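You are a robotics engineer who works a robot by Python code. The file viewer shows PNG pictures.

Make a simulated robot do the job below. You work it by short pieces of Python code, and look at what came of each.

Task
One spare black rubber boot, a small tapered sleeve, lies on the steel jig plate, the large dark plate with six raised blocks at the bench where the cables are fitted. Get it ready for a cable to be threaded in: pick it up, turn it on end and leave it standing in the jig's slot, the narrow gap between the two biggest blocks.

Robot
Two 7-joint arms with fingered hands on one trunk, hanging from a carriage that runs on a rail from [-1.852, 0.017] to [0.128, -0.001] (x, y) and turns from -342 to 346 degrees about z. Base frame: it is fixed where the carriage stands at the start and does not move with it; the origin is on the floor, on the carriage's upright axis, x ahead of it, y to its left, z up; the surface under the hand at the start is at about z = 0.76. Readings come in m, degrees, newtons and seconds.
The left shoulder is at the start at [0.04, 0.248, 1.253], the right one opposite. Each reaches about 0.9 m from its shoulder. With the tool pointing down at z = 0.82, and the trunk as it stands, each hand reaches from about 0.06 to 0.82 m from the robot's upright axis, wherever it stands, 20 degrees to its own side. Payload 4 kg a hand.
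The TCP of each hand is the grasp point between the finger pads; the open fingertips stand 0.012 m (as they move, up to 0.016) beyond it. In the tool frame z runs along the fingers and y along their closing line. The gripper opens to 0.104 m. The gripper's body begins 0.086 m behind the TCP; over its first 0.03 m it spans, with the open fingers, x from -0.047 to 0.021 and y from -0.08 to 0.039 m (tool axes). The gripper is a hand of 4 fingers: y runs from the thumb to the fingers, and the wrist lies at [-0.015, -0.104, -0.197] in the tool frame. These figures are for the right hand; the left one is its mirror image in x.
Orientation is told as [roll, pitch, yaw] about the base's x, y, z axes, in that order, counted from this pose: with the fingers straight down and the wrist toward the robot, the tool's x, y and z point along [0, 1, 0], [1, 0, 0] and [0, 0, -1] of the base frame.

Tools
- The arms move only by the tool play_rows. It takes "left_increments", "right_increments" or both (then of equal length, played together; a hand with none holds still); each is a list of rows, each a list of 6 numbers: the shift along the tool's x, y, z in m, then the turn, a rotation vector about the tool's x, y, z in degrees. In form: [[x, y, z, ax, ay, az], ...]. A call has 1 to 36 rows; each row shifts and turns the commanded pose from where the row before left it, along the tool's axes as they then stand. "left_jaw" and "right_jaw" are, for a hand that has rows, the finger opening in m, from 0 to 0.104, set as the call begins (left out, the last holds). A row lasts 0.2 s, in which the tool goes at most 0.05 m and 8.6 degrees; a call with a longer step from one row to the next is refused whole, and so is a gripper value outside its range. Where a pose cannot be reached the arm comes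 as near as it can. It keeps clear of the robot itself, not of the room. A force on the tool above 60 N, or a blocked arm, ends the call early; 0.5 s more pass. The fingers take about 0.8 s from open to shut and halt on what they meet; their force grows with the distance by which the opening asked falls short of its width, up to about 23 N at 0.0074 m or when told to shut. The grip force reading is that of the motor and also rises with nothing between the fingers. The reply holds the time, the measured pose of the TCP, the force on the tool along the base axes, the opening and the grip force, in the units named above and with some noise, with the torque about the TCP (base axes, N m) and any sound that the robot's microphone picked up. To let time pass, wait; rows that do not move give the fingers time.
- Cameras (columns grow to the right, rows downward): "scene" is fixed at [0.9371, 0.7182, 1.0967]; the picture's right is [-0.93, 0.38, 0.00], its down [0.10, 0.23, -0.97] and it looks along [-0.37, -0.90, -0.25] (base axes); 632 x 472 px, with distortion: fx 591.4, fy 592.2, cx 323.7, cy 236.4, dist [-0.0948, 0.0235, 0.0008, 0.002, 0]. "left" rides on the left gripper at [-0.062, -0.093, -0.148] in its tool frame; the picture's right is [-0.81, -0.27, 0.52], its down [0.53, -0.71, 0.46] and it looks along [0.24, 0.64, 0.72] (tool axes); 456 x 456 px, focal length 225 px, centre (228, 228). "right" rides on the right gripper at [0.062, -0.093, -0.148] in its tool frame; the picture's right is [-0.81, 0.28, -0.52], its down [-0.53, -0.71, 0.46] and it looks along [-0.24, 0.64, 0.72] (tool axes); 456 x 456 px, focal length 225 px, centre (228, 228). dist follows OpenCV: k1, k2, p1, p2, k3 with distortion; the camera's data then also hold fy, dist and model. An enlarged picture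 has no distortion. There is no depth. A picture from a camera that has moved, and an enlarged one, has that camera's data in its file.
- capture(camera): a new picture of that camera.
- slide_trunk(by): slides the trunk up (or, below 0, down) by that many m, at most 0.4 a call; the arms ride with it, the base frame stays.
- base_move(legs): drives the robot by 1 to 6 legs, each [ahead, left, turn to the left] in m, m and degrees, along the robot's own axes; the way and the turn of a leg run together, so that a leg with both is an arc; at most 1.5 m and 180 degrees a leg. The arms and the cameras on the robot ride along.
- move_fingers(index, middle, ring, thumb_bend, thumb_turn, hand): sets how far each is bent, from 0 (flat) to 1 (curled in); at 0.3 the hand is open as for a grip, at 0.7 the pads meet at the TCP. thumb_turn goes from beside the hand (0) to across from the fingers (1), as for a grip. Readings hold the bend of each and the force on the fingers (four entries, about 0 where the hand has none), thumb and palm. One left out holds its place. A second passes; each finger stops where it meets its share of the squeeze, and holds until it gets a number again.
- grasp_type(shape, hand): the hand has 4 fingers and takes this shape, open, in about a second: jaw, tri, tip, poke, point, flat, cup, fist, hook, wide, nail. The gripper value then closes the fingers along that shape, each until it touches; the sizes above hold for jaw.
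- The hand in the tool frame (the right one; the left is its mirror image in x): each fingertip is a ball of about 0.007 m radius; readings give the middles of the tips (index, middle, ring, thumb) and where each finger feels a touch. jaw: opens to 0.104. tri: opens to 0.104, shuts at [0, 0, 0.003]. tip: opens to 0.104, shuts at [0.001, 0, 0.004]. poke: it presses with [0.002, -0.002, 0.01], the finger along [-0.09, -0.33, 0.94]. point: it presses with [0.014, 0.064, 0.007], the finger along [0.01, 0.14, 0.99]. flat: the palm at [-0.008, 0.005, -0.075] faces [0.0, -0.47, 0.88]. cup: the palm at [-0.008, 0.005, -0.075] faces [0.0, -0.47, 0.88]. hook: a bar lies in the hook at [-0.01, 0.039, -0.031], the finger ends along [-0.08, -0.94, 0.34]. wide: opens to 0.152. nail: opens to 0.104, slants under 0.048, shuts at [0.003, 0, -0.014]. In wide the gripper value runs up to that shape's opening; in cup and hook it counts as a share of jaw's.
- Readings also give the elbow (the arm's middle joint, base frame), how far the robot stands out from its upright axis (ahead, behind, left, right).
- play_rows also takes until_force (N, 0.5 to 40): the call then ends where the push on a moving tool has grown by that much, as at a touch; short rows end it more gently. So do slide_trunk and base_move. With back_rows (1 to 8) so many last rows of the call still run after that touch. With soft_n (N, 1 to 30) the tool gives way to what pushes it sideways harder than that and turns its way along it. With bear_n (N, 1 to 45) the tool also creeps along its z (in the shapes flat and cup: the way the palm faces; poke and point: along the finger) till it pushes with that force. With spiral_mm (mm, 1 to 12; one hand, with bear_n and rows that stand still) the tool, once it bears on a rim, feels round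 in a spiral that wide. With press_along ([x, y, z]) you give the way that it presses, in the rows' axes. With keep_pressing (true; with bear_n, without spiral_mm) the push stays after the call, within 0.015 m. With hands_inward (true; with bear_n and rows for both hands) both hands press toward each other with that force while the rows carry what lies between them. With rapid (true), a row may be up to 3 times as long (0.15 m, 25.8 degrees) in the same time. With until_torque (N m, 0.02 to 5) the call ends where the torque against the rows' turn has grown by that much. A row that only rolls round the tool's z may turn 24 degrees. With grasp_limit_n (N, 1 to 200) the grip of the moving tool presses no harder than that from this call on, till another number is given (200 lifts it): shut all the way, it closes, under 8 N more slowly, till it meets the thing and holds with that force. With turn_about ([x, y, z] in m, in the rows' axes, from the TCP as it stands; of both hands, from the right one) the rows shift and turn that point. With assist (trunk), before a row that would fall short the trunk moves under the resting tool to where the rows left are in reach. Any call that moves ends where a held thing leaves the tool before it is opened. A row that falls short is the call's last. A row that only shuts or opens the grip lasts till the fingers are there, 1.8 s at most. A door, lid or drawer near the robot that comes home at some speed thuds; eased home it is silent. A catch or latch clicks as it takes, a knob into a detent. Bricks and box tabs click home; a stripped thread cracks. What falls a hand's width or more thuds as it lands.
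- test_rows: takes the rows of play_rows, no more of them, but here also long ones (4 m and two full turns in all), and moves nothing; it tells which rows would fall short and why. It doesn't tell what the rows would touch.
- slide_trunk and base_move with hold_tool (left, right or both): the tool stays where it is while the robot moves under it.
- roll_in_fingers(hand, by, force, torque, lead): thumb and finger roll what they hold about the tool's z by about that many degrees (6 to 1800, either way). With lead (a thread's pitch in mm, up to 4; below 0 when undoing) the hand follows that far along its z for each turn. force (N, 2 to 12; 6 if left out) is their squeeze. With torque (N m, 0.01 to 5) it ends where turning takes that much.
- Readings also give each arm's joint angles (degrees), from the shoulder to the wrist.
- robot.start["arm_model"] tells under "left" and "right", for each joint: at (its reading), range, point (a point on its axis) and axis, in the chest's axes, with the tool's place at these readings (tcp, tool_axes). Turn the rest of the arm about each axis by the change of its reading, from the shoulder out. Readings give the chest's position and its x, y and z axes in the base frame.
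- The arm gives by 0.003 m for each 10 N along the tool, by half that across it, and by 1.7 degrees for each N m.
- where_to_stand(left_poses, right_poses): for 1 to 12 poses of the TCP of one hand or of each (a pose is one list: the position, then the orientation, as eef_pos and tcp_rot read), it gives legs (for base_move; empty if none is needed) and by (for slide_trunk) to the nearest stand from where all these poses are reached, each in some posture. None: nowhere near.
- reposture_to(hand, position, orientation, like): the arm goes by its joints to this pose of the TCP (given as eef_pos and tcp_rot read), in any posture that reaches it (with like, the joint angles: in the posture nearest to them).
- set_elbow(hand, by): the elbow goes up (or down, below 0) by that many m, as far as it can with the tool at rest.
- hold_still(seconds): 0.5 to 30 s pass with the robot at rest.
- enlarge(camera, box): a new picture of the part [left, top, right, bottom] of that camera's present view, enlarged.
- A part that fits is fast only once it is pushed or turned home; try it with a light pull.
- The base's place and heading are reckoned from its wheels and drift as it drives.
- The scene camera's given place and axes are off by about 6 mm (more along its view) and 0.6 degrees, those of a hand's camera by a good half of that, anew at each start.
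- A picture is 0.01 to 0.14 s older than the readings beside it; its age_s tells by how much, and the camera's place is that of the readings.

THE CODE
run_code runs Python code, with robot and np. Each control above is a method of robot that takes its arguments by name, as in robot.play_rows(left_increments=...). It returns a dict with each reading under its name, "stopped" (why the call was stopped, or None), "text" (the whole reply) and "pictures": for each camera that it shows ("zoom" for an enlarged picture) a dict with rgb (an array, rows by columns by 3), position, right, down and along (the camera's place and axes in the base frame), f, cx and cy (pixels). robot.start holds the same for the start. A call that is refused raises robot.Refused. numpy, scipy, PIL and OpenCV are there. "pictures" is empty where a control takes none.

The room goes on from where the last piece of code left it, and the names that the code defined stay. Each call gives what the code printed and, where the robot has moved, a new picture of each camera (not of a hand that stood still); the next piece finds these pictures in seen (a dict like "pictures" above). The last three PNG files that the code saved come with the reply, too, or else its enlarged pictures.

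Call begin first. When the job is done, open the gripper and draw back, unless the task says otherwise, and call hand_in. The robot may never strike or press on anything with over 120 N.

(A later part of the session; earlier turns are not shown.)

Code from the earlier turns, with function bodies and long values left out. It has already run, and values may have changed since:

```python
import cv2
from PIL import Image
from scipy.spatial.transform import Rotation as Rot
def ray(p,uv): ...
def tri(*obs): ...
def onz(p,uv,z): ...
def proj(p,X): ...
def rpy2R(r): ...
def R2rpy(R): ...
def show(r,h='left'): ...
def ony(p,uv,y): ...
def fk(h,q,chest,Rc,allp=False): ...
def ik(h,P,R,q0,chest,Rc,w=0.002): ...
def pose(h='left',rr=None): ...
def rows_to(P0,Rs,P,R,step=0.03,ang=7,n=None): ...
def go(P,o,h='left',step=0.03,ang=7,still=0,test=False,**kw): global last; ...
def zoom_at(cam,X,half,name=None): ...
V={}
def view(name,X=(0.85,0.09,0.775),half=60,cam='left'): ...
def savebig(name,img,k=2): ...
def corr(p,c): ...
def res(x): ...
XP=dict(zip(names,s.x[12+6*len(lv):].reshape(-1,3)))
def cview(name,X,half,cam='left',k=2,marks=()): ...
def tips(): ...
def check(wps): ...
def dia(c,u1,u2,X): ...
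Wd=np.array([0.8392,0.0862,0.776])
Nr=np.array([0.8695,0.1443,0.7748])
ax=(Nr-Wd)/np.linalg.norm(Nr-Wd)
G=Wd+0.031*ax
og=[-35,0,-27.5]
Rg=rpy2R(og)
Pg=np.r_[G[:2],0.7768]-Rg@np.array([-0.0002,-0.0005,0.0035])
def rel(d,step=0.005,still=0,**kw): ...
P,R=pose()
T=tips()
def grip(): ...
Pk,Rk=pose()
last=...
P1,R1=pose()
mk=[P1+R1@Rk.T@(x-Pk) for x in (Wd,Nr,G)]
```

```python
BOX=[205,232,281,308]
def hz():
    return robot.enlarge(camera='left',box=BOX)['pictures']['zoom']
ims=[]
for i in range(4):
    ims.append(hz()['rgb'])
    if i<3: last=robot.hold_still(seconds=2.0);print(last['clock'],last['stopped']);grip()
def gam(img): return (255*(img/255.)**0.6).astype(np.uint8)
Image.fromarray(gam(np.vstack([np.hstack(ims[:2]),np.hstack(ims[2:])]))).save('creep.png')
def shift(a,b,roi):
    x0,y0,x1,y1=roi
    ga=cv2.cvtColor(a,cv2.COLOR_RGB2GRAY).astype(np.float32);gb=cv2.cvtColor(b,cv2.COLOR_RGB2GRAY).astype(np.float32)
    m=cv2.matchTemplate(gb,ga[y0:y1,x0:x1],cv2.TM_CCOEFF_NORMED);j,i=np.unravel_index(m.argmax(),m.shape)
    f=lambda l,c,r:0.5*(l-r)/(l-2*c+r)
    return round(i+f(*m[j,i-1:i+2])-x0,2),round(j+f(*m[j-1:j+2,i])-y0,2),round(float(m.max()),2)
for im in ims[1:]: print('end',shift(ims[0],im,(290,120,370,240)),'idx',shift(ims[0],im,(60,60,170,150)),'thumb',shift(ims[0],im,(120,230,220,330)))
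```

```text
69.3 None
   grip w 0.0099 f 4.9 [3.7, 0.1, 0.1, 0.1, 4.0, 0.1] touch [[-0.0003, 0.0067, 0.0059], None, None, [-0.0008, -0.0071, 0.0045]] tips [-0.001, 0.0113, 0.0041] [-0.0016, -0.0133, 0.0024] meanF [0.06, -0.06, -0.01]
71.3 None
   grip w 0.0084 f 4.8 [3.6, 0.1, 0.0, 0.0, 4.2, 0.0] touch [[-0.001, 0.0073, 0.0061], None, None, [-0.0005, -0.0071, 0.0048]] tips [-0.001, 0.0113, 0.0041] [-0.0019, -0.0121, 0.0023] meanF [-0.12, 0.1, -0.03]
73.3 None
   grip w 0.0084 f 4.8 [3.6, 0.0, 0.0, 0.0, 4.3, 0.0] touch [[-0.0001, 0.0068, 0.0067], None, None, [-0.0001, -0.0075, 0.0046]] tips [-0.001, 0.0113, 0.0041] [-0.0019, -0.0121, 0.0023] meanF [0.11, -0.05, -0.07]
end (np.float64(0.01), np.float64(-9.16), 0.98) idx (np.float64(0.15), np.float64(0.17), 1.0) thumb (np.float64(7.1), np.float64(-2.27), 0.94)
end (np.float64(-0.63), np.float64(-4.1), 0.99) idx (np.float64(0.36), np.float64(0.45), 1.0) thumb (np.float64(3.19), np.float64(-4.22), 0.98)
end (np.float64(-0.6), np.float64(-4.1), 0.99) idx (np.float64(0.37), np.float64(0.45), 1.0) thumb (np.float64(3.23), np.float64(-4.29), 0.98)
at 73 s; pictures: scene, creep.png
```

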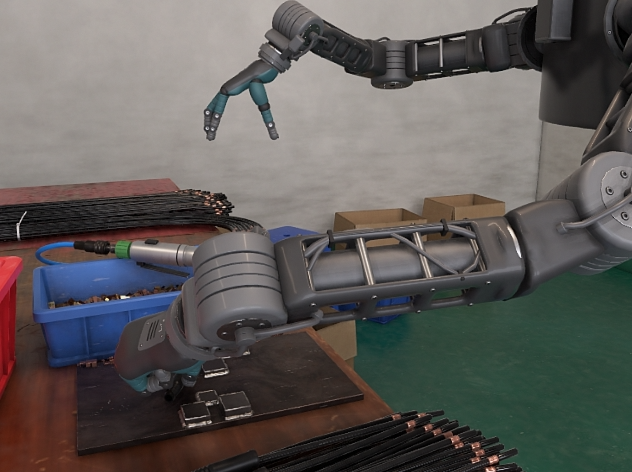

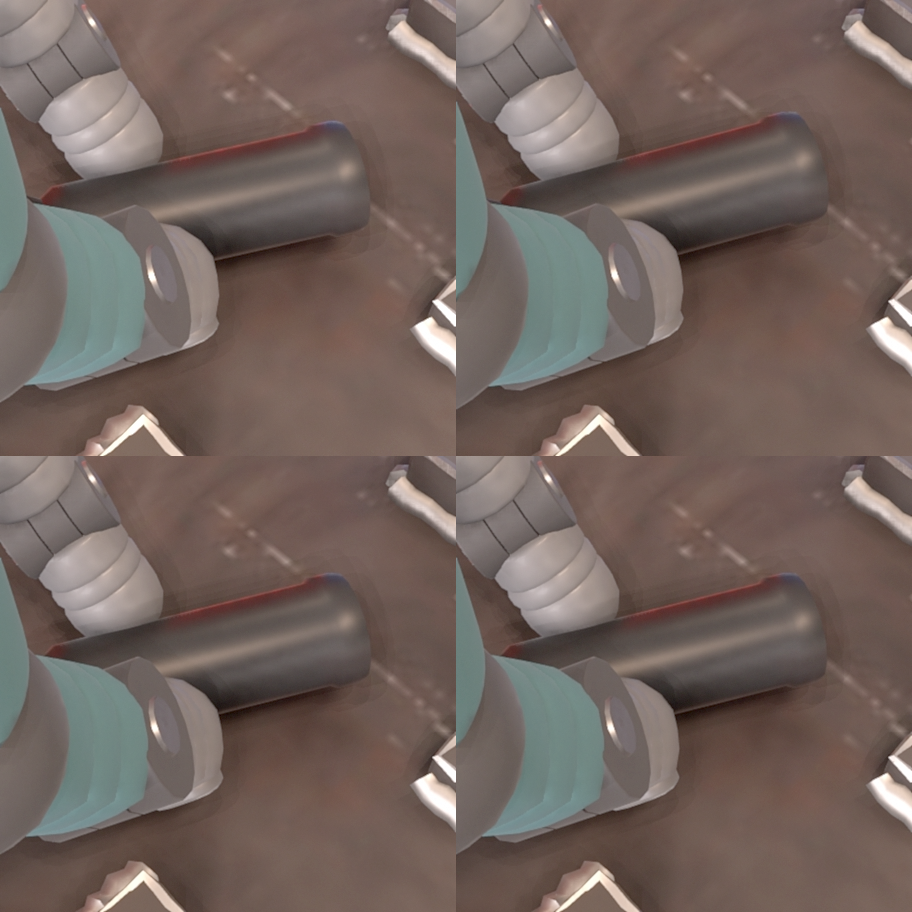

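```python
rel([0,0,-0.012],step=0.0015,until_force=2.5);grip()
last=robot.play_rows(left_increments=[[0]*6]*3,left_jaw=0.02);grip()
rel([0,0,-0.004],step=0.001,until_force=1.5);grip()
cview('m4',G,55,marks=[Wd,Nr,G]);cview('m4s',G,35,'scene',1.5,marks=[Wd,Nr,G])
```

```text
go stopped in row 7 (left hand): the force on the tool changed by as much as was asked; the commanded pose now lies on the row's line, as far along as the tool got [0.8546, 0.1167, 0.7816] [-35.0, 0.1, -27.7] F [-1.3, 0.0, 2.2] w 0.0087 q [34.4, 32.4, -11.6, 52.0, 78.2, -62.4, -19.5]
   grip w 0.0087 f 6.7 [5.1, 0.0, 0.1, 0.0, 6.4, 0.0] touch [[-0.0004, 0.0069, 0.0065], None, None, [-0.0002, -0.0073, 0.0043]] tips [-0.001, 0.0113, 0.0041] [-0.0012, -0.0115, 0.0031] meanF None
   grip w 0.0183 f 0.1 [0.0, 0.0, 0.0, 0.1, 0.3, 0.0] touch None tips [0.0002, 0.0165, 0.0036] [-0.0009, -0.0174, 0.0032] meanF [-0.13, -0.02, 0.81]
go stopped in row 3 (left hand): the force on the tool changed by as much as was asked; the commanded pose now lies on the row's line, as far along as the tool got [0.8551, 0.1176, 0.7809] [-35.0, 0.2, -27.7] F [-0.8, -0.3, 0.8] w 0.0182 q [34.5, 32.3, -11.6, 51.8, 78.1, -62.4, -19.7]
   grip w 0.0182 f 0.1 [0.1, 0.1, 0.0, 0.0, 0.7, 0.0] touch [None, None, None, [0.0053, -0.0186, 0.0127]] tips [0.0002, 0.0165, 0.0036] [0.0, -0.0187, 0.0035] meanF None
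at 78 s; pictures: scene, left, m4.png, m4s.png
```

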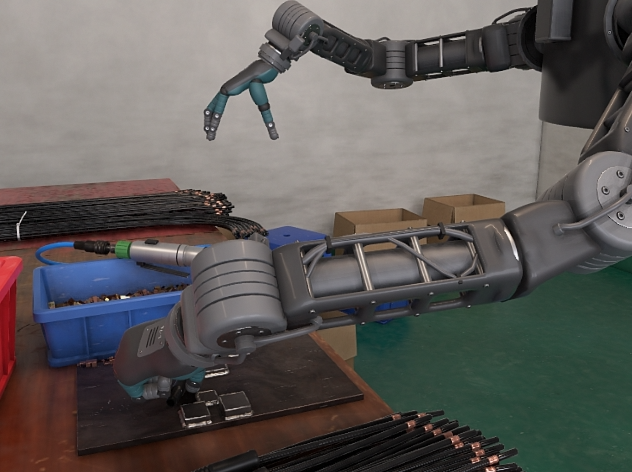

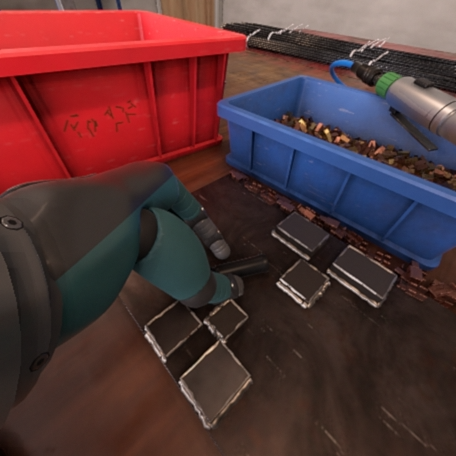

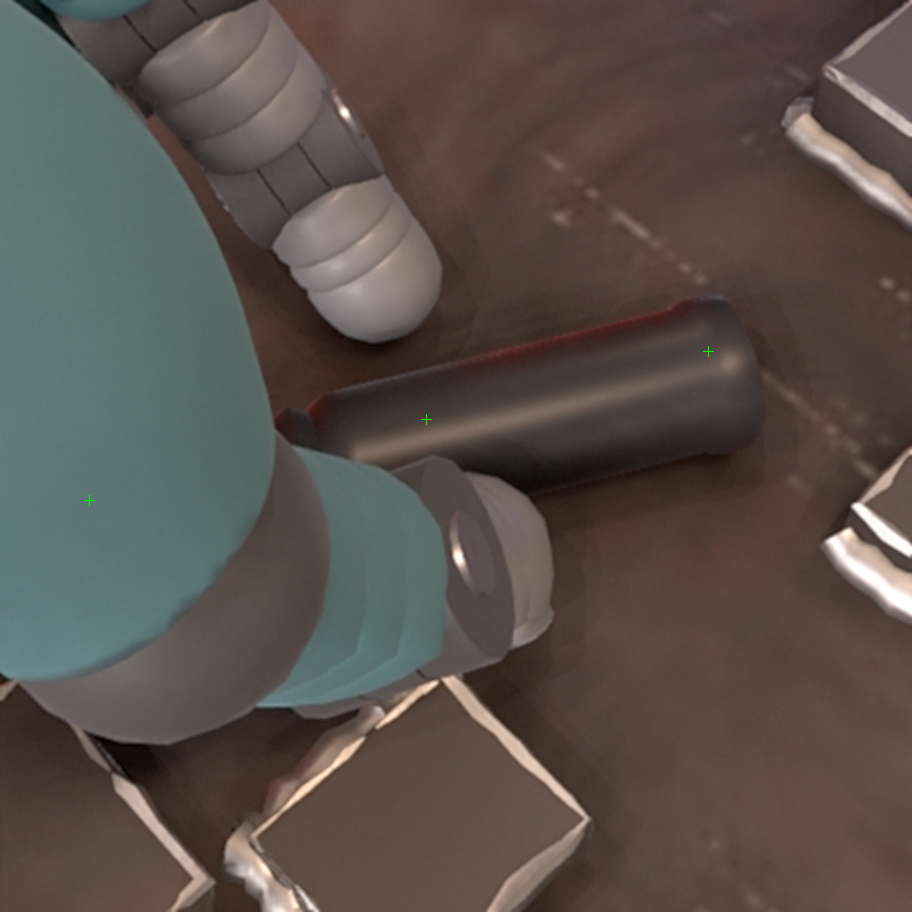

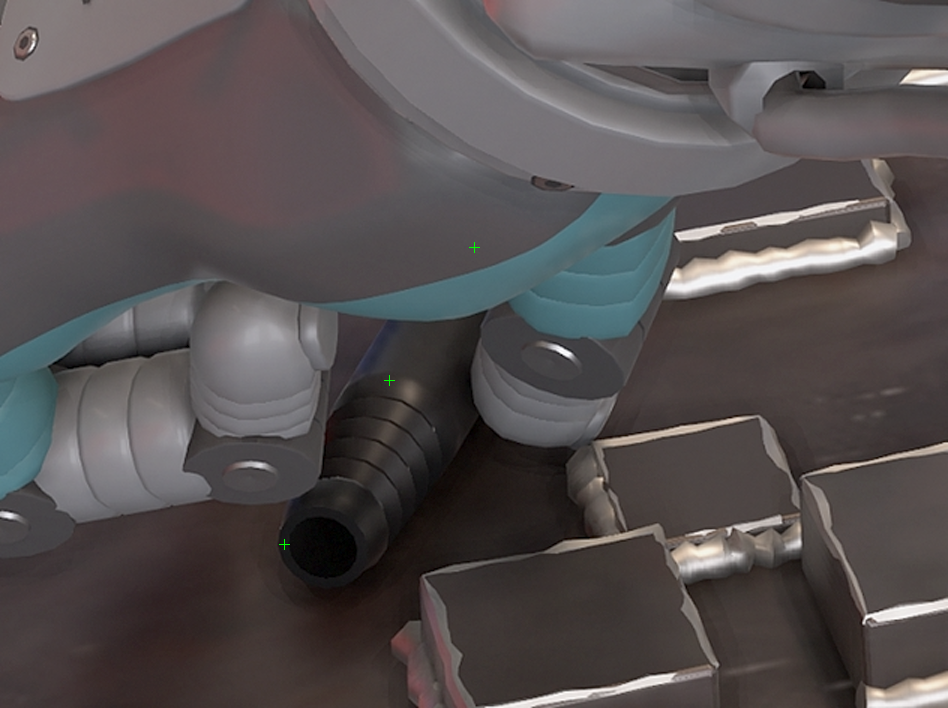

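```python
P,R=pose();dn=R.T@np.array([0,0,-0.0005])
last=robot.play_rows(left_increments=[[dn[0],-0.0006,dn[2],0,0,0]]*3+[[0]*6]*3,left_jaw=0.0,grasp_limit_n=10)
print(last['stopped'],last['left_eef_pos']);grip()
Pk,Rk=pose()
wps=[(Pk+[0,0,0.03],Rk),([0.85,0.11,0.822],[0,0,-60]),([0.8044,0.075,0.826],[55,0,-120])]
ok=True
for (P,o),st in zip(wps,(0.008,0.015,0.015)):
    go(P,o,step=st,ang=5.5);grip()
    if last['stopped'] or last['left_gripper_width']<0.005: ok=False;break
if ok:
    last=robot.hold_still(seconds=0.5);grip()
    P1,R1=pose()
    cview('n1',P1+[0,0,-0.012],55);cview('n1s',P1+[0,0,-0.01],35,'scene',1.5)
```

```text
None [0.8539, 0.1163, 0.7803]
   grip w 0.0101 f 10.0 [10.2, 0.1, 0.0, 0.0, 9.9, 0.0] touch [[-0.0008, 0.007, 0.0054], None, None, [-0.0012, -0.0061, 0.0037]] tips [-0.0011, 0.0113, 0.0041] [-0.0008, -0.0112, 0.0032] meanF [1.07, -0.44, 2.58]
go None [0.853, 0.1169, 0.8085] [-34.9, 0.0, -27.4] F [-0.6, 0.0, 0.1] w 0.0086 q [33.3, 34.3, -11.2, 57.9, 77.5, -64.1, -14.8]
   grip w 0.0086 f 4.2 [3.2, 0.1, 0.1, 0.0, 3.7, 0.0] touch [[-0.0006, 0.0059, 0.0057], None, None, [-0.0001, -0.0055, 0.0049]] tips [-0.0011, 0.0113, 0.0041] [-0.0005, -0.0118, 0.0026] meanF None
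go None [0.8503, 0.1118, 0.8223] [0.0, -0.2, -60.1] F [0.5, 0.2, 1.0] w 0.0079 q [37.3, 37.7, -22.8, 68.7, 66.2, -67.0, -39.5]
   grip w 0.0079 f 4.2 [3.5, 0.0, 0.0, 0.0, 3.2, 0.0] touch [[0.0005, 0.0064, 0.0049], None, None, [-0.0011, -0.0064, 0.0053]] tips [-0.0011, 0.0113, 0.0041] [-0.0019, -0.0112, 0.0033] meanF None
go None [0.8033, 0.0745, 0.8256] [55.0, -0.3, -119.9] F [-0.4, 1.0, -0.6] w 0.0089 q [13.7, 40.0, -11.5, 85.8, 94.2, -53.9, -130.3]
   grip w 0.0089 f 4.6 [3.3, 0.0, 0.0, 0.0, 3.3, 0.1] touch [[-0.0012, 0.0049, 0.004], None, None, [-0.0012, -0.0066, 0.004]] tips [-0.0011, 0.0113, 0.0041] [-0.0018, -0.0129, 0.0029] meanF None
   grip w 0.0089 f 4.5 [3.3, 0.0, 0.0, 0.0, 3.3, 0.0] touch [[-0.0008, 0.0067, 0.005], None, None, [-0.0011, -0.0058, 0.0052]] tips [-0.0011, 0.0113, 0.0041] [-0.0018, -0.0129, 0.0029] meanF [-0.22, 0.68, 0.35]
at 88 s; pictures: scene, left, n1.png, n1s.png
```

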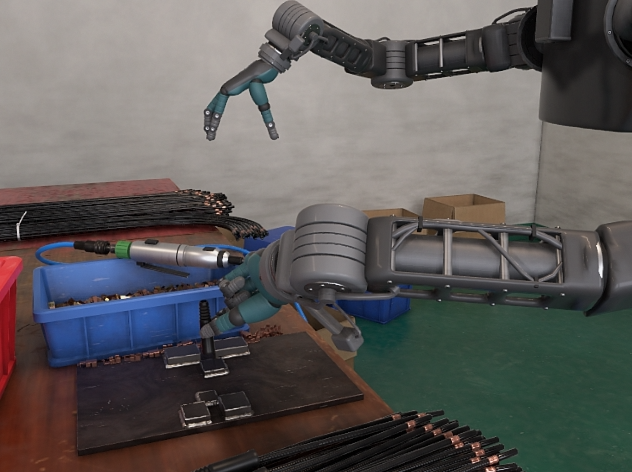

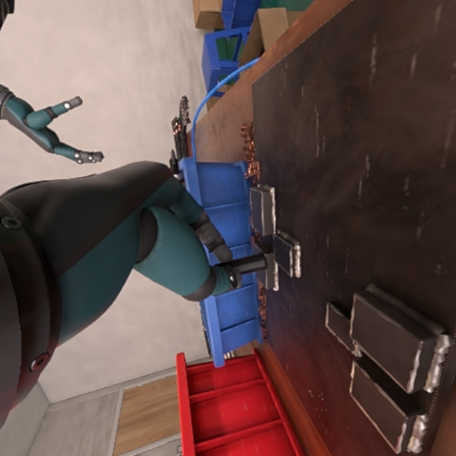

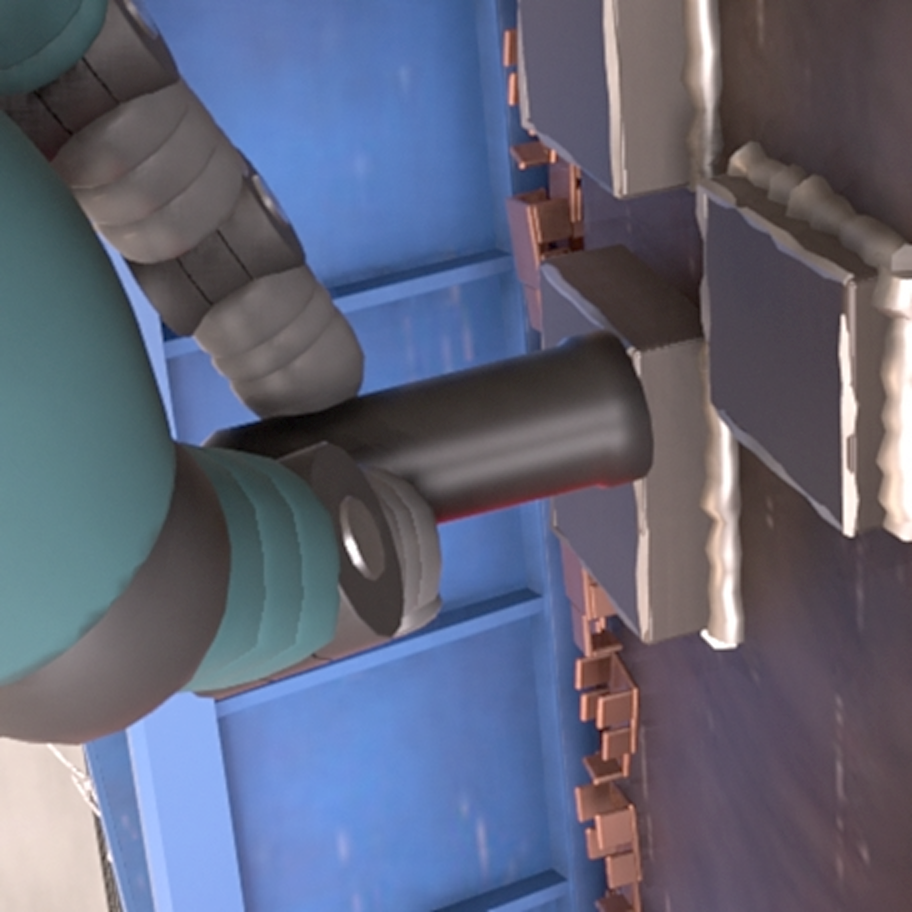

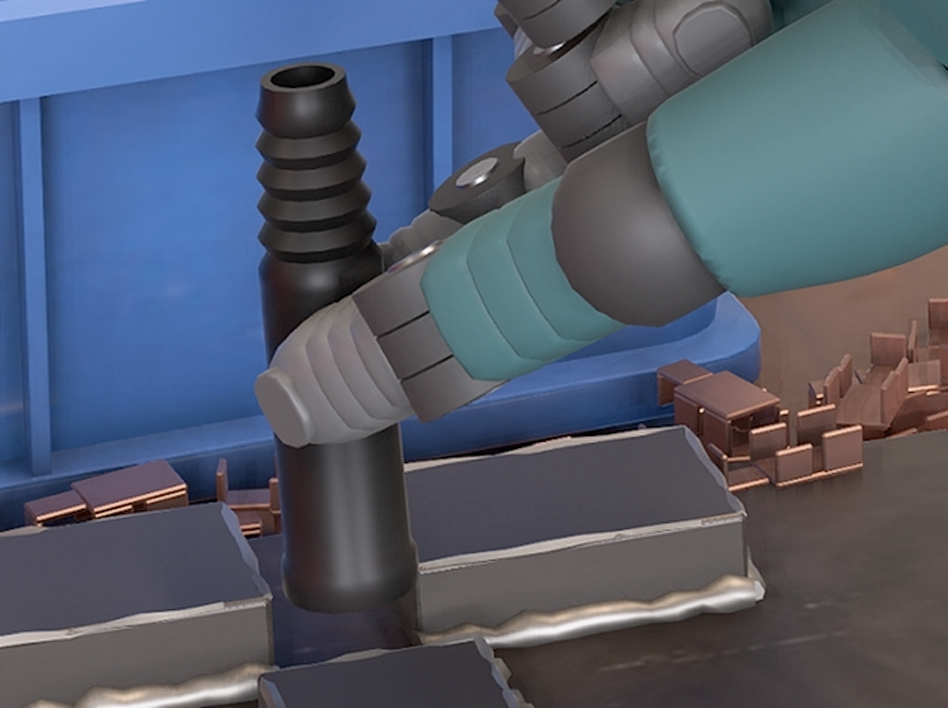

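```python
def edge_fit(img,p0,p1,n=15,w=6):
    g=cv2.GaussianBlur(img.astype(np.float32),(0,0),0.8);p0,p1=np.array(p0,float),np.array(p1,float)
    t=(p1-p0)/np.linalg.norm(p1-p0);nn=np.array([-t[1],t[0]]);out=[]
    ss=np.linspace(-w,w,8*w+1)
    for a in np.linspace(0,1,n):
        c=p0+a*(p1-p0);xy=(c+ss[:,None]*nn-0.5).astype(np.float32)
        v=cv2.remap(g,xy[None,:,0].copy(),xy[None,:,1].copy(),cv2.INTER_LINEAR)[0]
        d=np.linalg.norm(v[4:]-v[:-4],axis=1);d2=np.maximum(d-0.6*d.max(),0)
        out.append(c+nn*(ss[2:-2]@d2/d2.sum()))
    out=np.array(out);al=(out-p0)@t;of=(out-p0)@nn
    co=np.polyfit(al,of,1);e=of-np.polyval(co,al);k=np.abs(e)<max(2*e.std(),0.2);co=np.polyfit(al[k],of[k],1)
    return [p0+t*s_+nn*np.polyval(co,s_) for s_ in (0,al.max())]
def plane(c,e):
    n=np.cross(ray(c,e[0])[1],ray(c,e[1])[1]);return n/np.linalg.norm(n)
n1,n1s=V['n1']['c'],V['n1s']['c']
eA=edge_fit(n1['rgb'],(185,197),(272,175),w=4);eB=edge_fit(n1['rgb'],(225,260),(293,244),w=4);print(eA,eB)
nh=plane(n1,eA)+plane(n1,eB);nh/=np.linalg.norm(nh)
ns=plane(n1s,[np.array((304,76))/1.5,np.array((351,587))/1.5])
b=np.cross(nh,ns);b/=np.linalg.norm(b)*np.sign(b[2]);print('axis',b,'nh',nh,'ns',ns)
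def on_plane(c,uv,n,o2):
    o,d=ray(c,uv);return o+d*((o2-o)@n)/(d@n)
top=on_plane(n1s,np.array((304,76))/1.5,nh,n1['position']);bot=on_plane(n1s,np.array((351,587))/1.5,nh,n1['position'])
print('top',top,'bot',bot,np.linalg.norm(top-bot),tri((n1,(311,204)),(n1s,np.array((351,587))/1.5)))
for nm,u1,u2 in [('b1c',(636,351),(271,597)),('b1d',(541,264),(224,503)),('b2b',(620,196),(419,565))]:
    print(nm,tri((n1,np.array(u1)/2),(n1s,np.array(u2)/1.5)),onz(n1,np.array(u1)/2,0.78),onz(n1s,np.array(u2)/1.5,0.78),XP[nm])
P1,R1=pose();print(P1,R1.T@(bot-P1),R1.T@b)
print('expected from touches',P1+R1@np.array([-0.001,0,0.005]))
```

```text
[array([184.8858, 196.5486]), array([272.0521, 175.2061])] [array([225.1235, 260.5247]), array([292.9182, 243.6521])]
axis [ 0.0364 -0.0221  0.9991] nh [ 0.8681  0.496  -0.0207] ns [ 0.985  -0.1681 -0.0396]
top [0.8104 0.0707 0.8554] bot [0.808  0.0722 0.7903] 0.06520592460333213 (array([0.8082, 0.0731, 0.7914]), array([0.0007, 0.0007]))
b1c (array([0.8138, 0.0504, 0.7806]), array([0.0002, 0.0002])) [0.8147 0.0486 0.78  ] [0.8137 0.0497 0.78  ] [0.8138 0.0502 0.7799]
b1d (array([0.8139, 0.0207, 0.7807]), array([0.0004, 0.0004])) [0.8153 0.0174 0.78  ] [0.8138 0.0201 0.78  ] [0.8137 0.0201 0.78  ]
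b2b (array([0.7949, 0.0482, 0.7806]), array([0.0002, 0.0002])) [0.7956 0.0462 0.78  ] [0.7947 0.0475 0.78  ] [0.7951 0.0481 0.7799]
[0.8035 0.0745 0.8257] [-0.0261 -0.0004  0.0245] [ 0.8419  0.0062 -0.5396]
expected from touches [0.8065 0.0727 0.822 ]
at 88 s; pictures: none, as the robot has not moved
```

```python
foot=np.array([0.8081,0.0726,0.7907]);ft=R1.T@(foot-P1)
rv=np.cross(b,[0,0,1]);R2=Rot.from_rotvec(rv).as_matrix()@R1;print(R2rpy(R2))
slot=np.array([0.8044,0.035,0.7855])
go(slot-R2@ft,R2,step=0.008,still=3);grip()
P2,R2m=pose();fp=P2+R2m@ft;print(fp)
mk=[fp,[0.8044,0.035,0.768],[0.8044,0.035,0.78]]
cview('n2',P2+[0,0,-0.018],50,marks=mk);cview('n2s',P2+[0,0,-0.008],35,'scene',1.5,marks=mk)
```

```text
[  57.3414   -0.3567 -119.914 ]
go None [0.7979, 0.0361, 0.8217] [57.5, -0.2, -120.2] F [0.2, 0.1, -0.5] w 0.009 q [14.3, 36.5, -13.7, 86.6, 91.3, -50.4, -130.8]
   grip w 0.009 f 4.7 [3.2, 0.0, 0.0, 0.1, 3.3, 0.0] touch [[-0.0014, 0.0059, 0.0044], None, None, [-0.0008, -0.0063, 0.0052]] tips [-0.0011, 0.0113, 0.0041] [-0.0018, -0.0129, 0.0029] meanF [-0.03, -0.02, 0.23]
[0.8039 0.0334 0.787 ]
at 89 s; pictures: scene, left, n2.png, n2s.png
```

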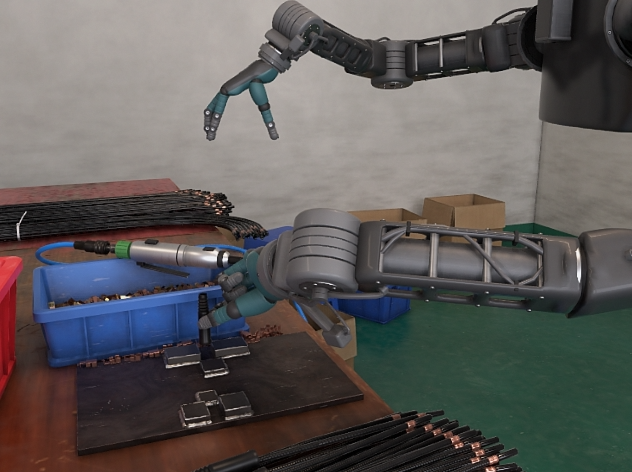

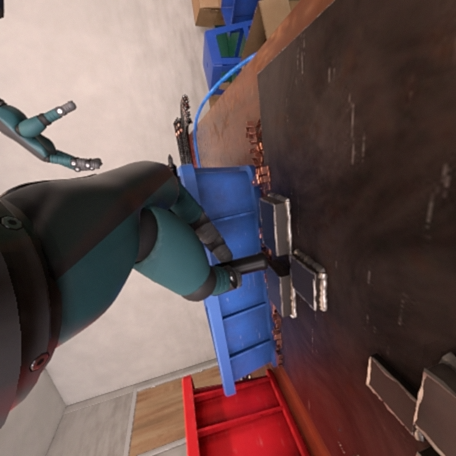

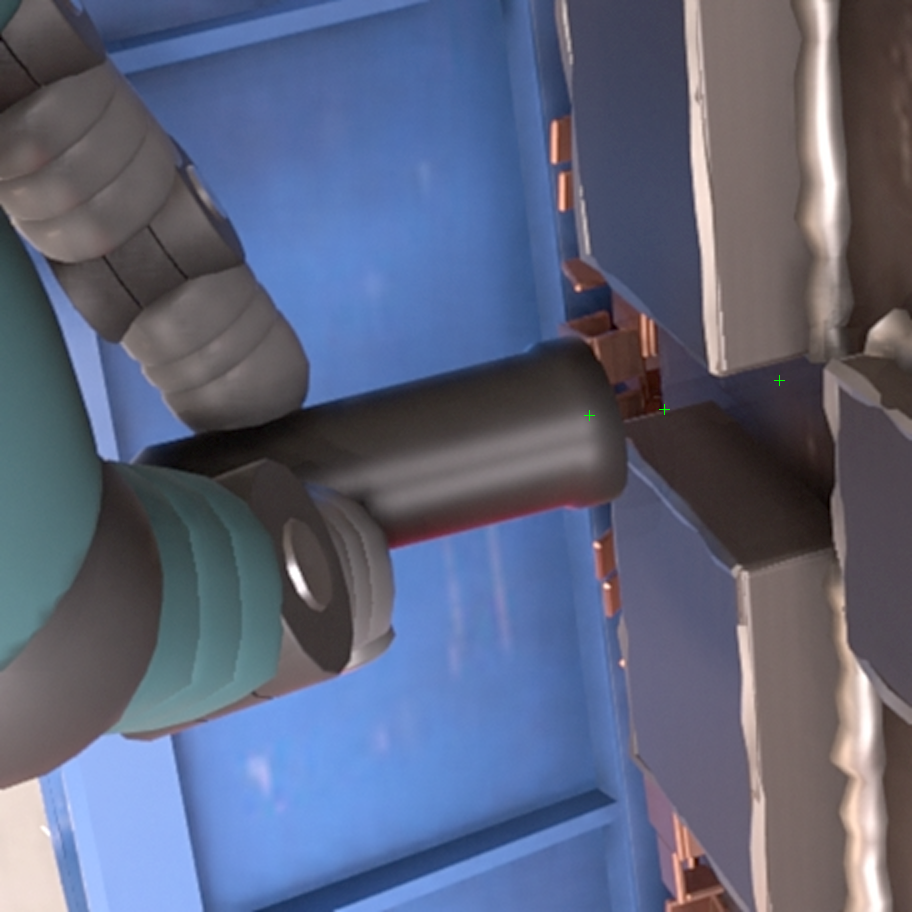

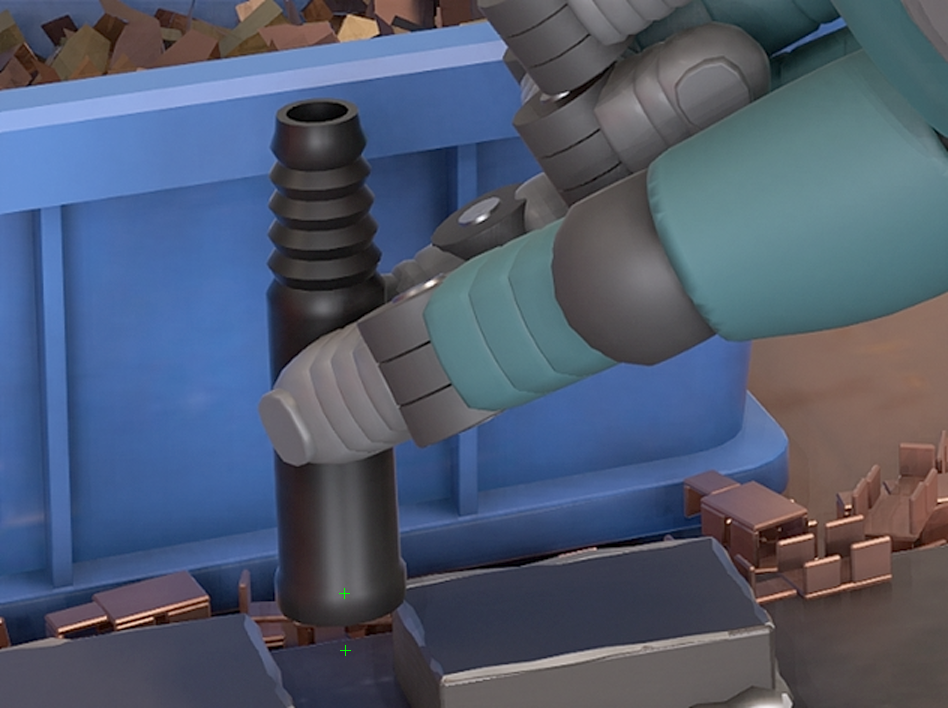

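```python
rel([0,0.0005,-0.022],step=0.002,until_force=1.2);grip()
P3,R3=pose();fp=P3+R3@ft;print(fp)
mk=[fp,[0.8044,0.035,0.768],[0.8044,0.035,0.78]]
cview('n3',P3+[0,0,-0.012],50,marks=mk);cview('n3s',P3+[0,0,-0.004],35,'scene',1.5,marks=mk)
```

```text
go stopped in row 12 (left hand): the force on the tool changed by as much as was asked; the commanded pose now lies on the row's line, as far along as the tool got [0.7975, 0.0363, 0.8029] [57.5, -0.2, -120.2] F [-0.2, 1.0, 0.9] w 0.009 q [14.0, 35.1, -13.7, 84.0, 92.0, -50.2, -134.1]
   grip w 0.009 f 4.3 [3.6, 0.0, 0.0, 0.1, 3.3, 0.0] touch [[-0.0017, 0.0059, 0.0048], None, None, [0.0001, -0.0061, 0.0055]] tips [-0.0011, 0.0113, 0.0041] [-0.0012, -0.0121, 0.0028] meanF None
[0.8035 0.0336 0.7682]
at 92 s; pictures: scene, left, n3.png, n3s.png
```

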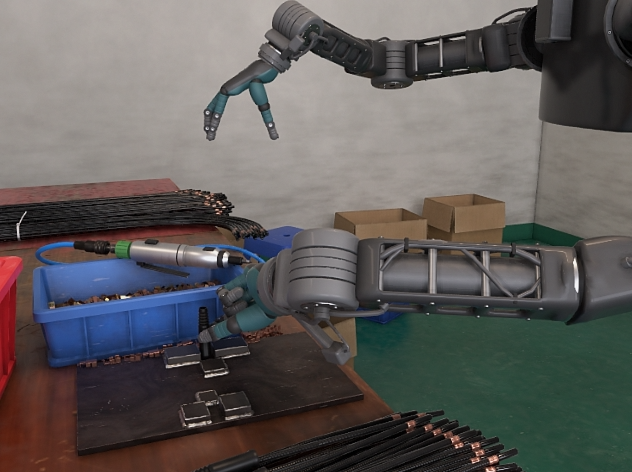

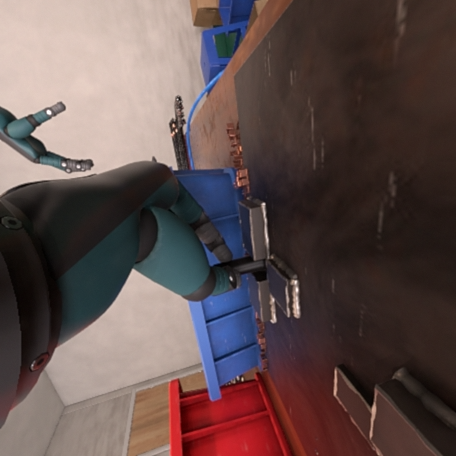

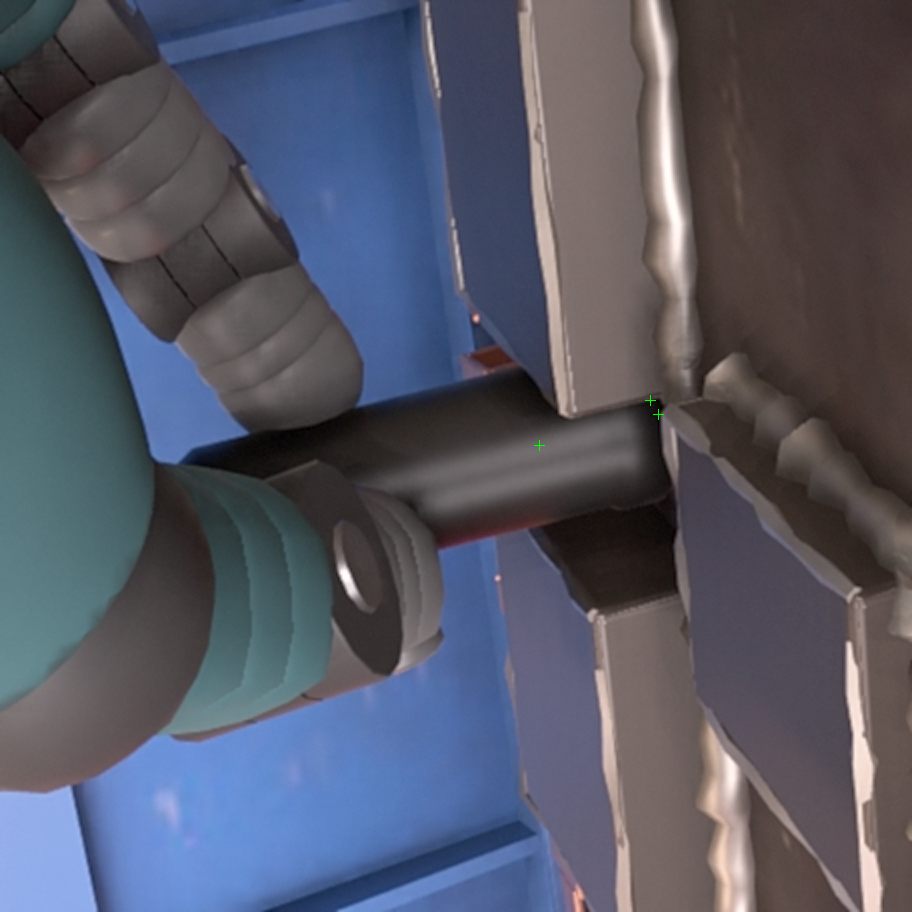

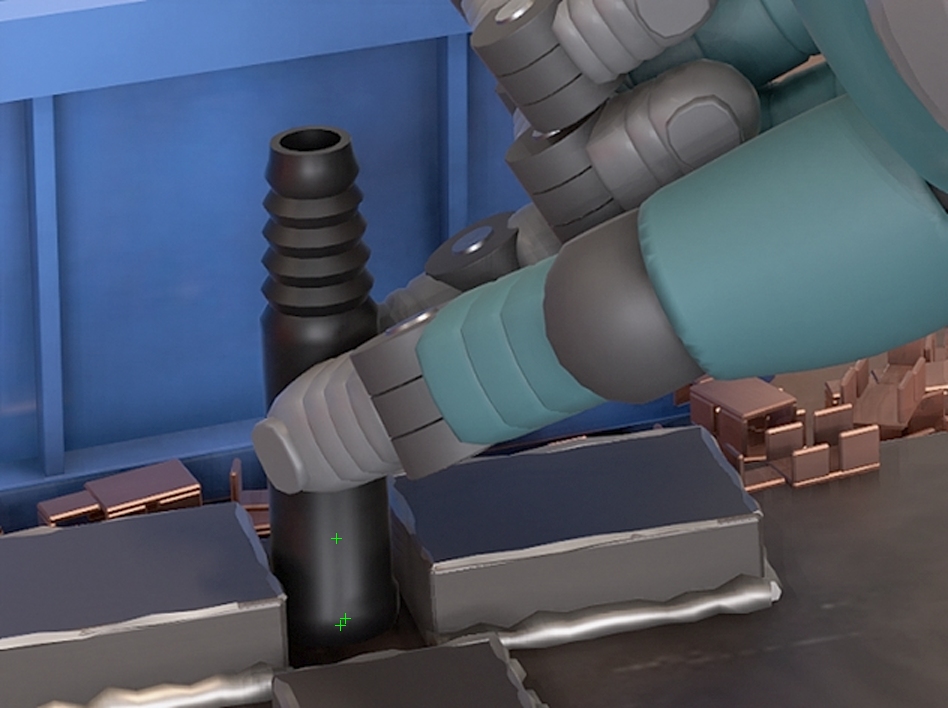

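```python
last=robot.play_rows(left_increments=[[0]*6]*4,left_jaw=0.018);print(last['stopped']);grip()
last=robot.play_rows(left_increments=[[0]*6]*4,left_jaw=0.032);print(last['stopped']);grip()
cview('n4',P3+[0,0,-0.012],55,marks=mk);cview('n4s',P3+[0,0,-0.004],35,'scene',1.5,marks=mk)
```

```text
None
   grip w 0.0176 f 0.1 [0.0, 0.0, 0.1, 0.0, 0.1, 0.0] touch None tips [-0.0001, 0.0163, 0.0034] [-0.0001, -0.0174, 0.0033] meanF [0.09, 0.03, 0.35]
None
   grip w 0.0305 f 0.1 [0.0, 0.1, 0.0, 0.0, 0.0, 0.0] touch None tips [0.0004, 0.0227, 0.0045] [-0.0002, -0.0245, 0.0024] meanF [-0.09, -0.02, -0.13]
at 95 s; pictures: scene, left, n4.png, n4s.png
```

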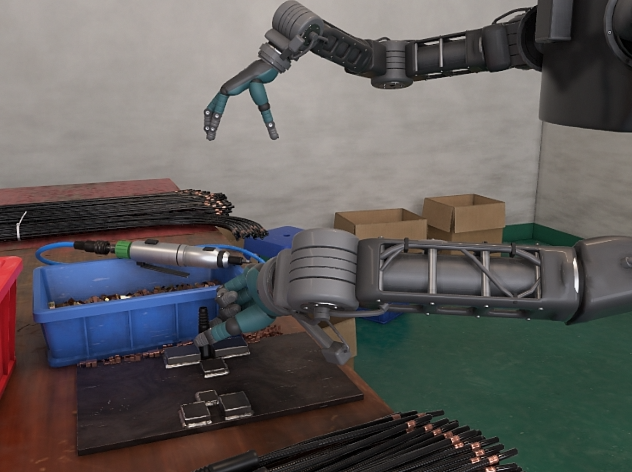

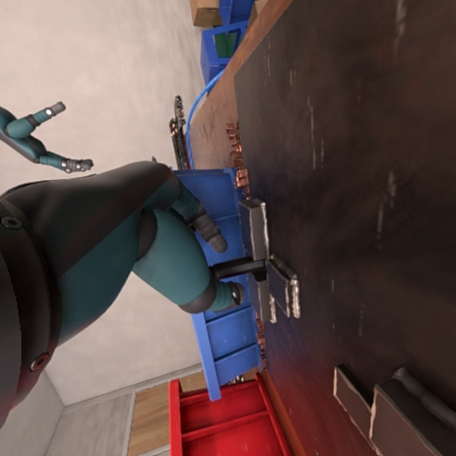

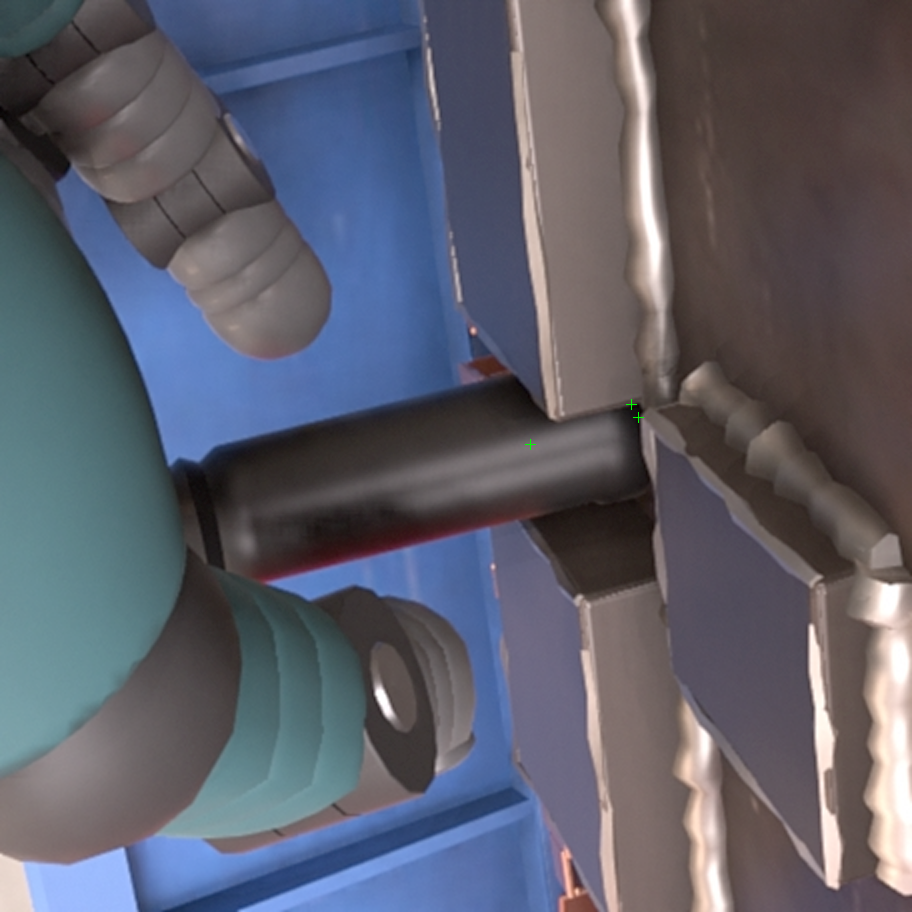

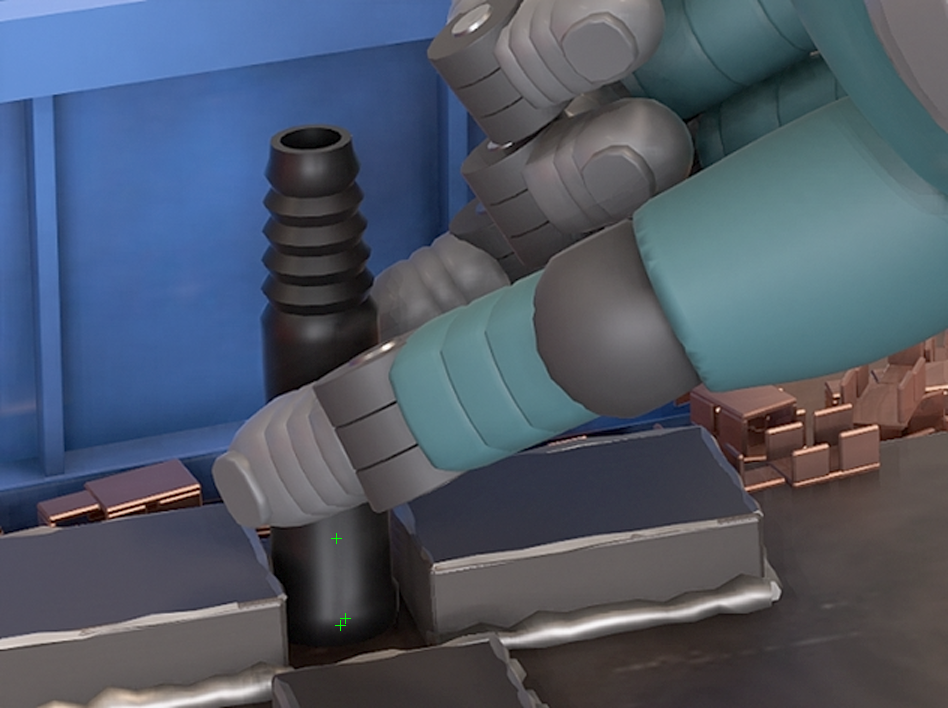

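```python
last=robot.play_rows(left_increments=[[0,0,-0.005,0,0,0]]*4+[[0,0,-0.012,0,0,0]]*5);print(last['stopped'],last['left_eef_pos']);grip()
P,R=pose()
go([0.72,0.14,0.92],R,step=0.02)
go([0.69,0.19,0.95],[0,0,-25],still=2,left_jaw=0.09)
last=robot.hold_still(seconds=4)
S=np.array([0.8044,0.035,0.795])
cview('f1',S,38);cview('f1s',S,35,'scene',1.5)
old=robot.start['pictures']['scene']['rgb'];new=robot.capture(camera='scene')['pictures']['scene']['rgb']
savebig('cmp',np.vstack([old[170:,:540],new[170:,:540]]),1.6)
```

```text
None [0.7378, 0.0722, 0.8462]
   grip w 0.0305 f 0.0 [0.0, 0.0, 0.0, 0.1, 0.0, 0.0] touch None tips [0.0004, 0.0227, 0.0045] [-0.0002, -0.0245, 0.0024] meanF None
go None [0.7235, 0.1372, 0.9194] [57.5, -0.2, -120.2] F [-0.4, 0.7, -0.6] w 0.0305 q [-11.3, 52.1, 10.6, 111.1, 102.0, -53.4, -123.2]
go None [0.69, 0.1909, 0.9503] [0.1, 0.1, -24.8] F [0.8, -0.3, 0.5] w 0.0936 q [-2.3, 54.3, 10.9, 126.2, 50.7, -81.1, 19.2]
at 107 s; pictures: scene, left, f1.png, f1s.png, cmp.png
```

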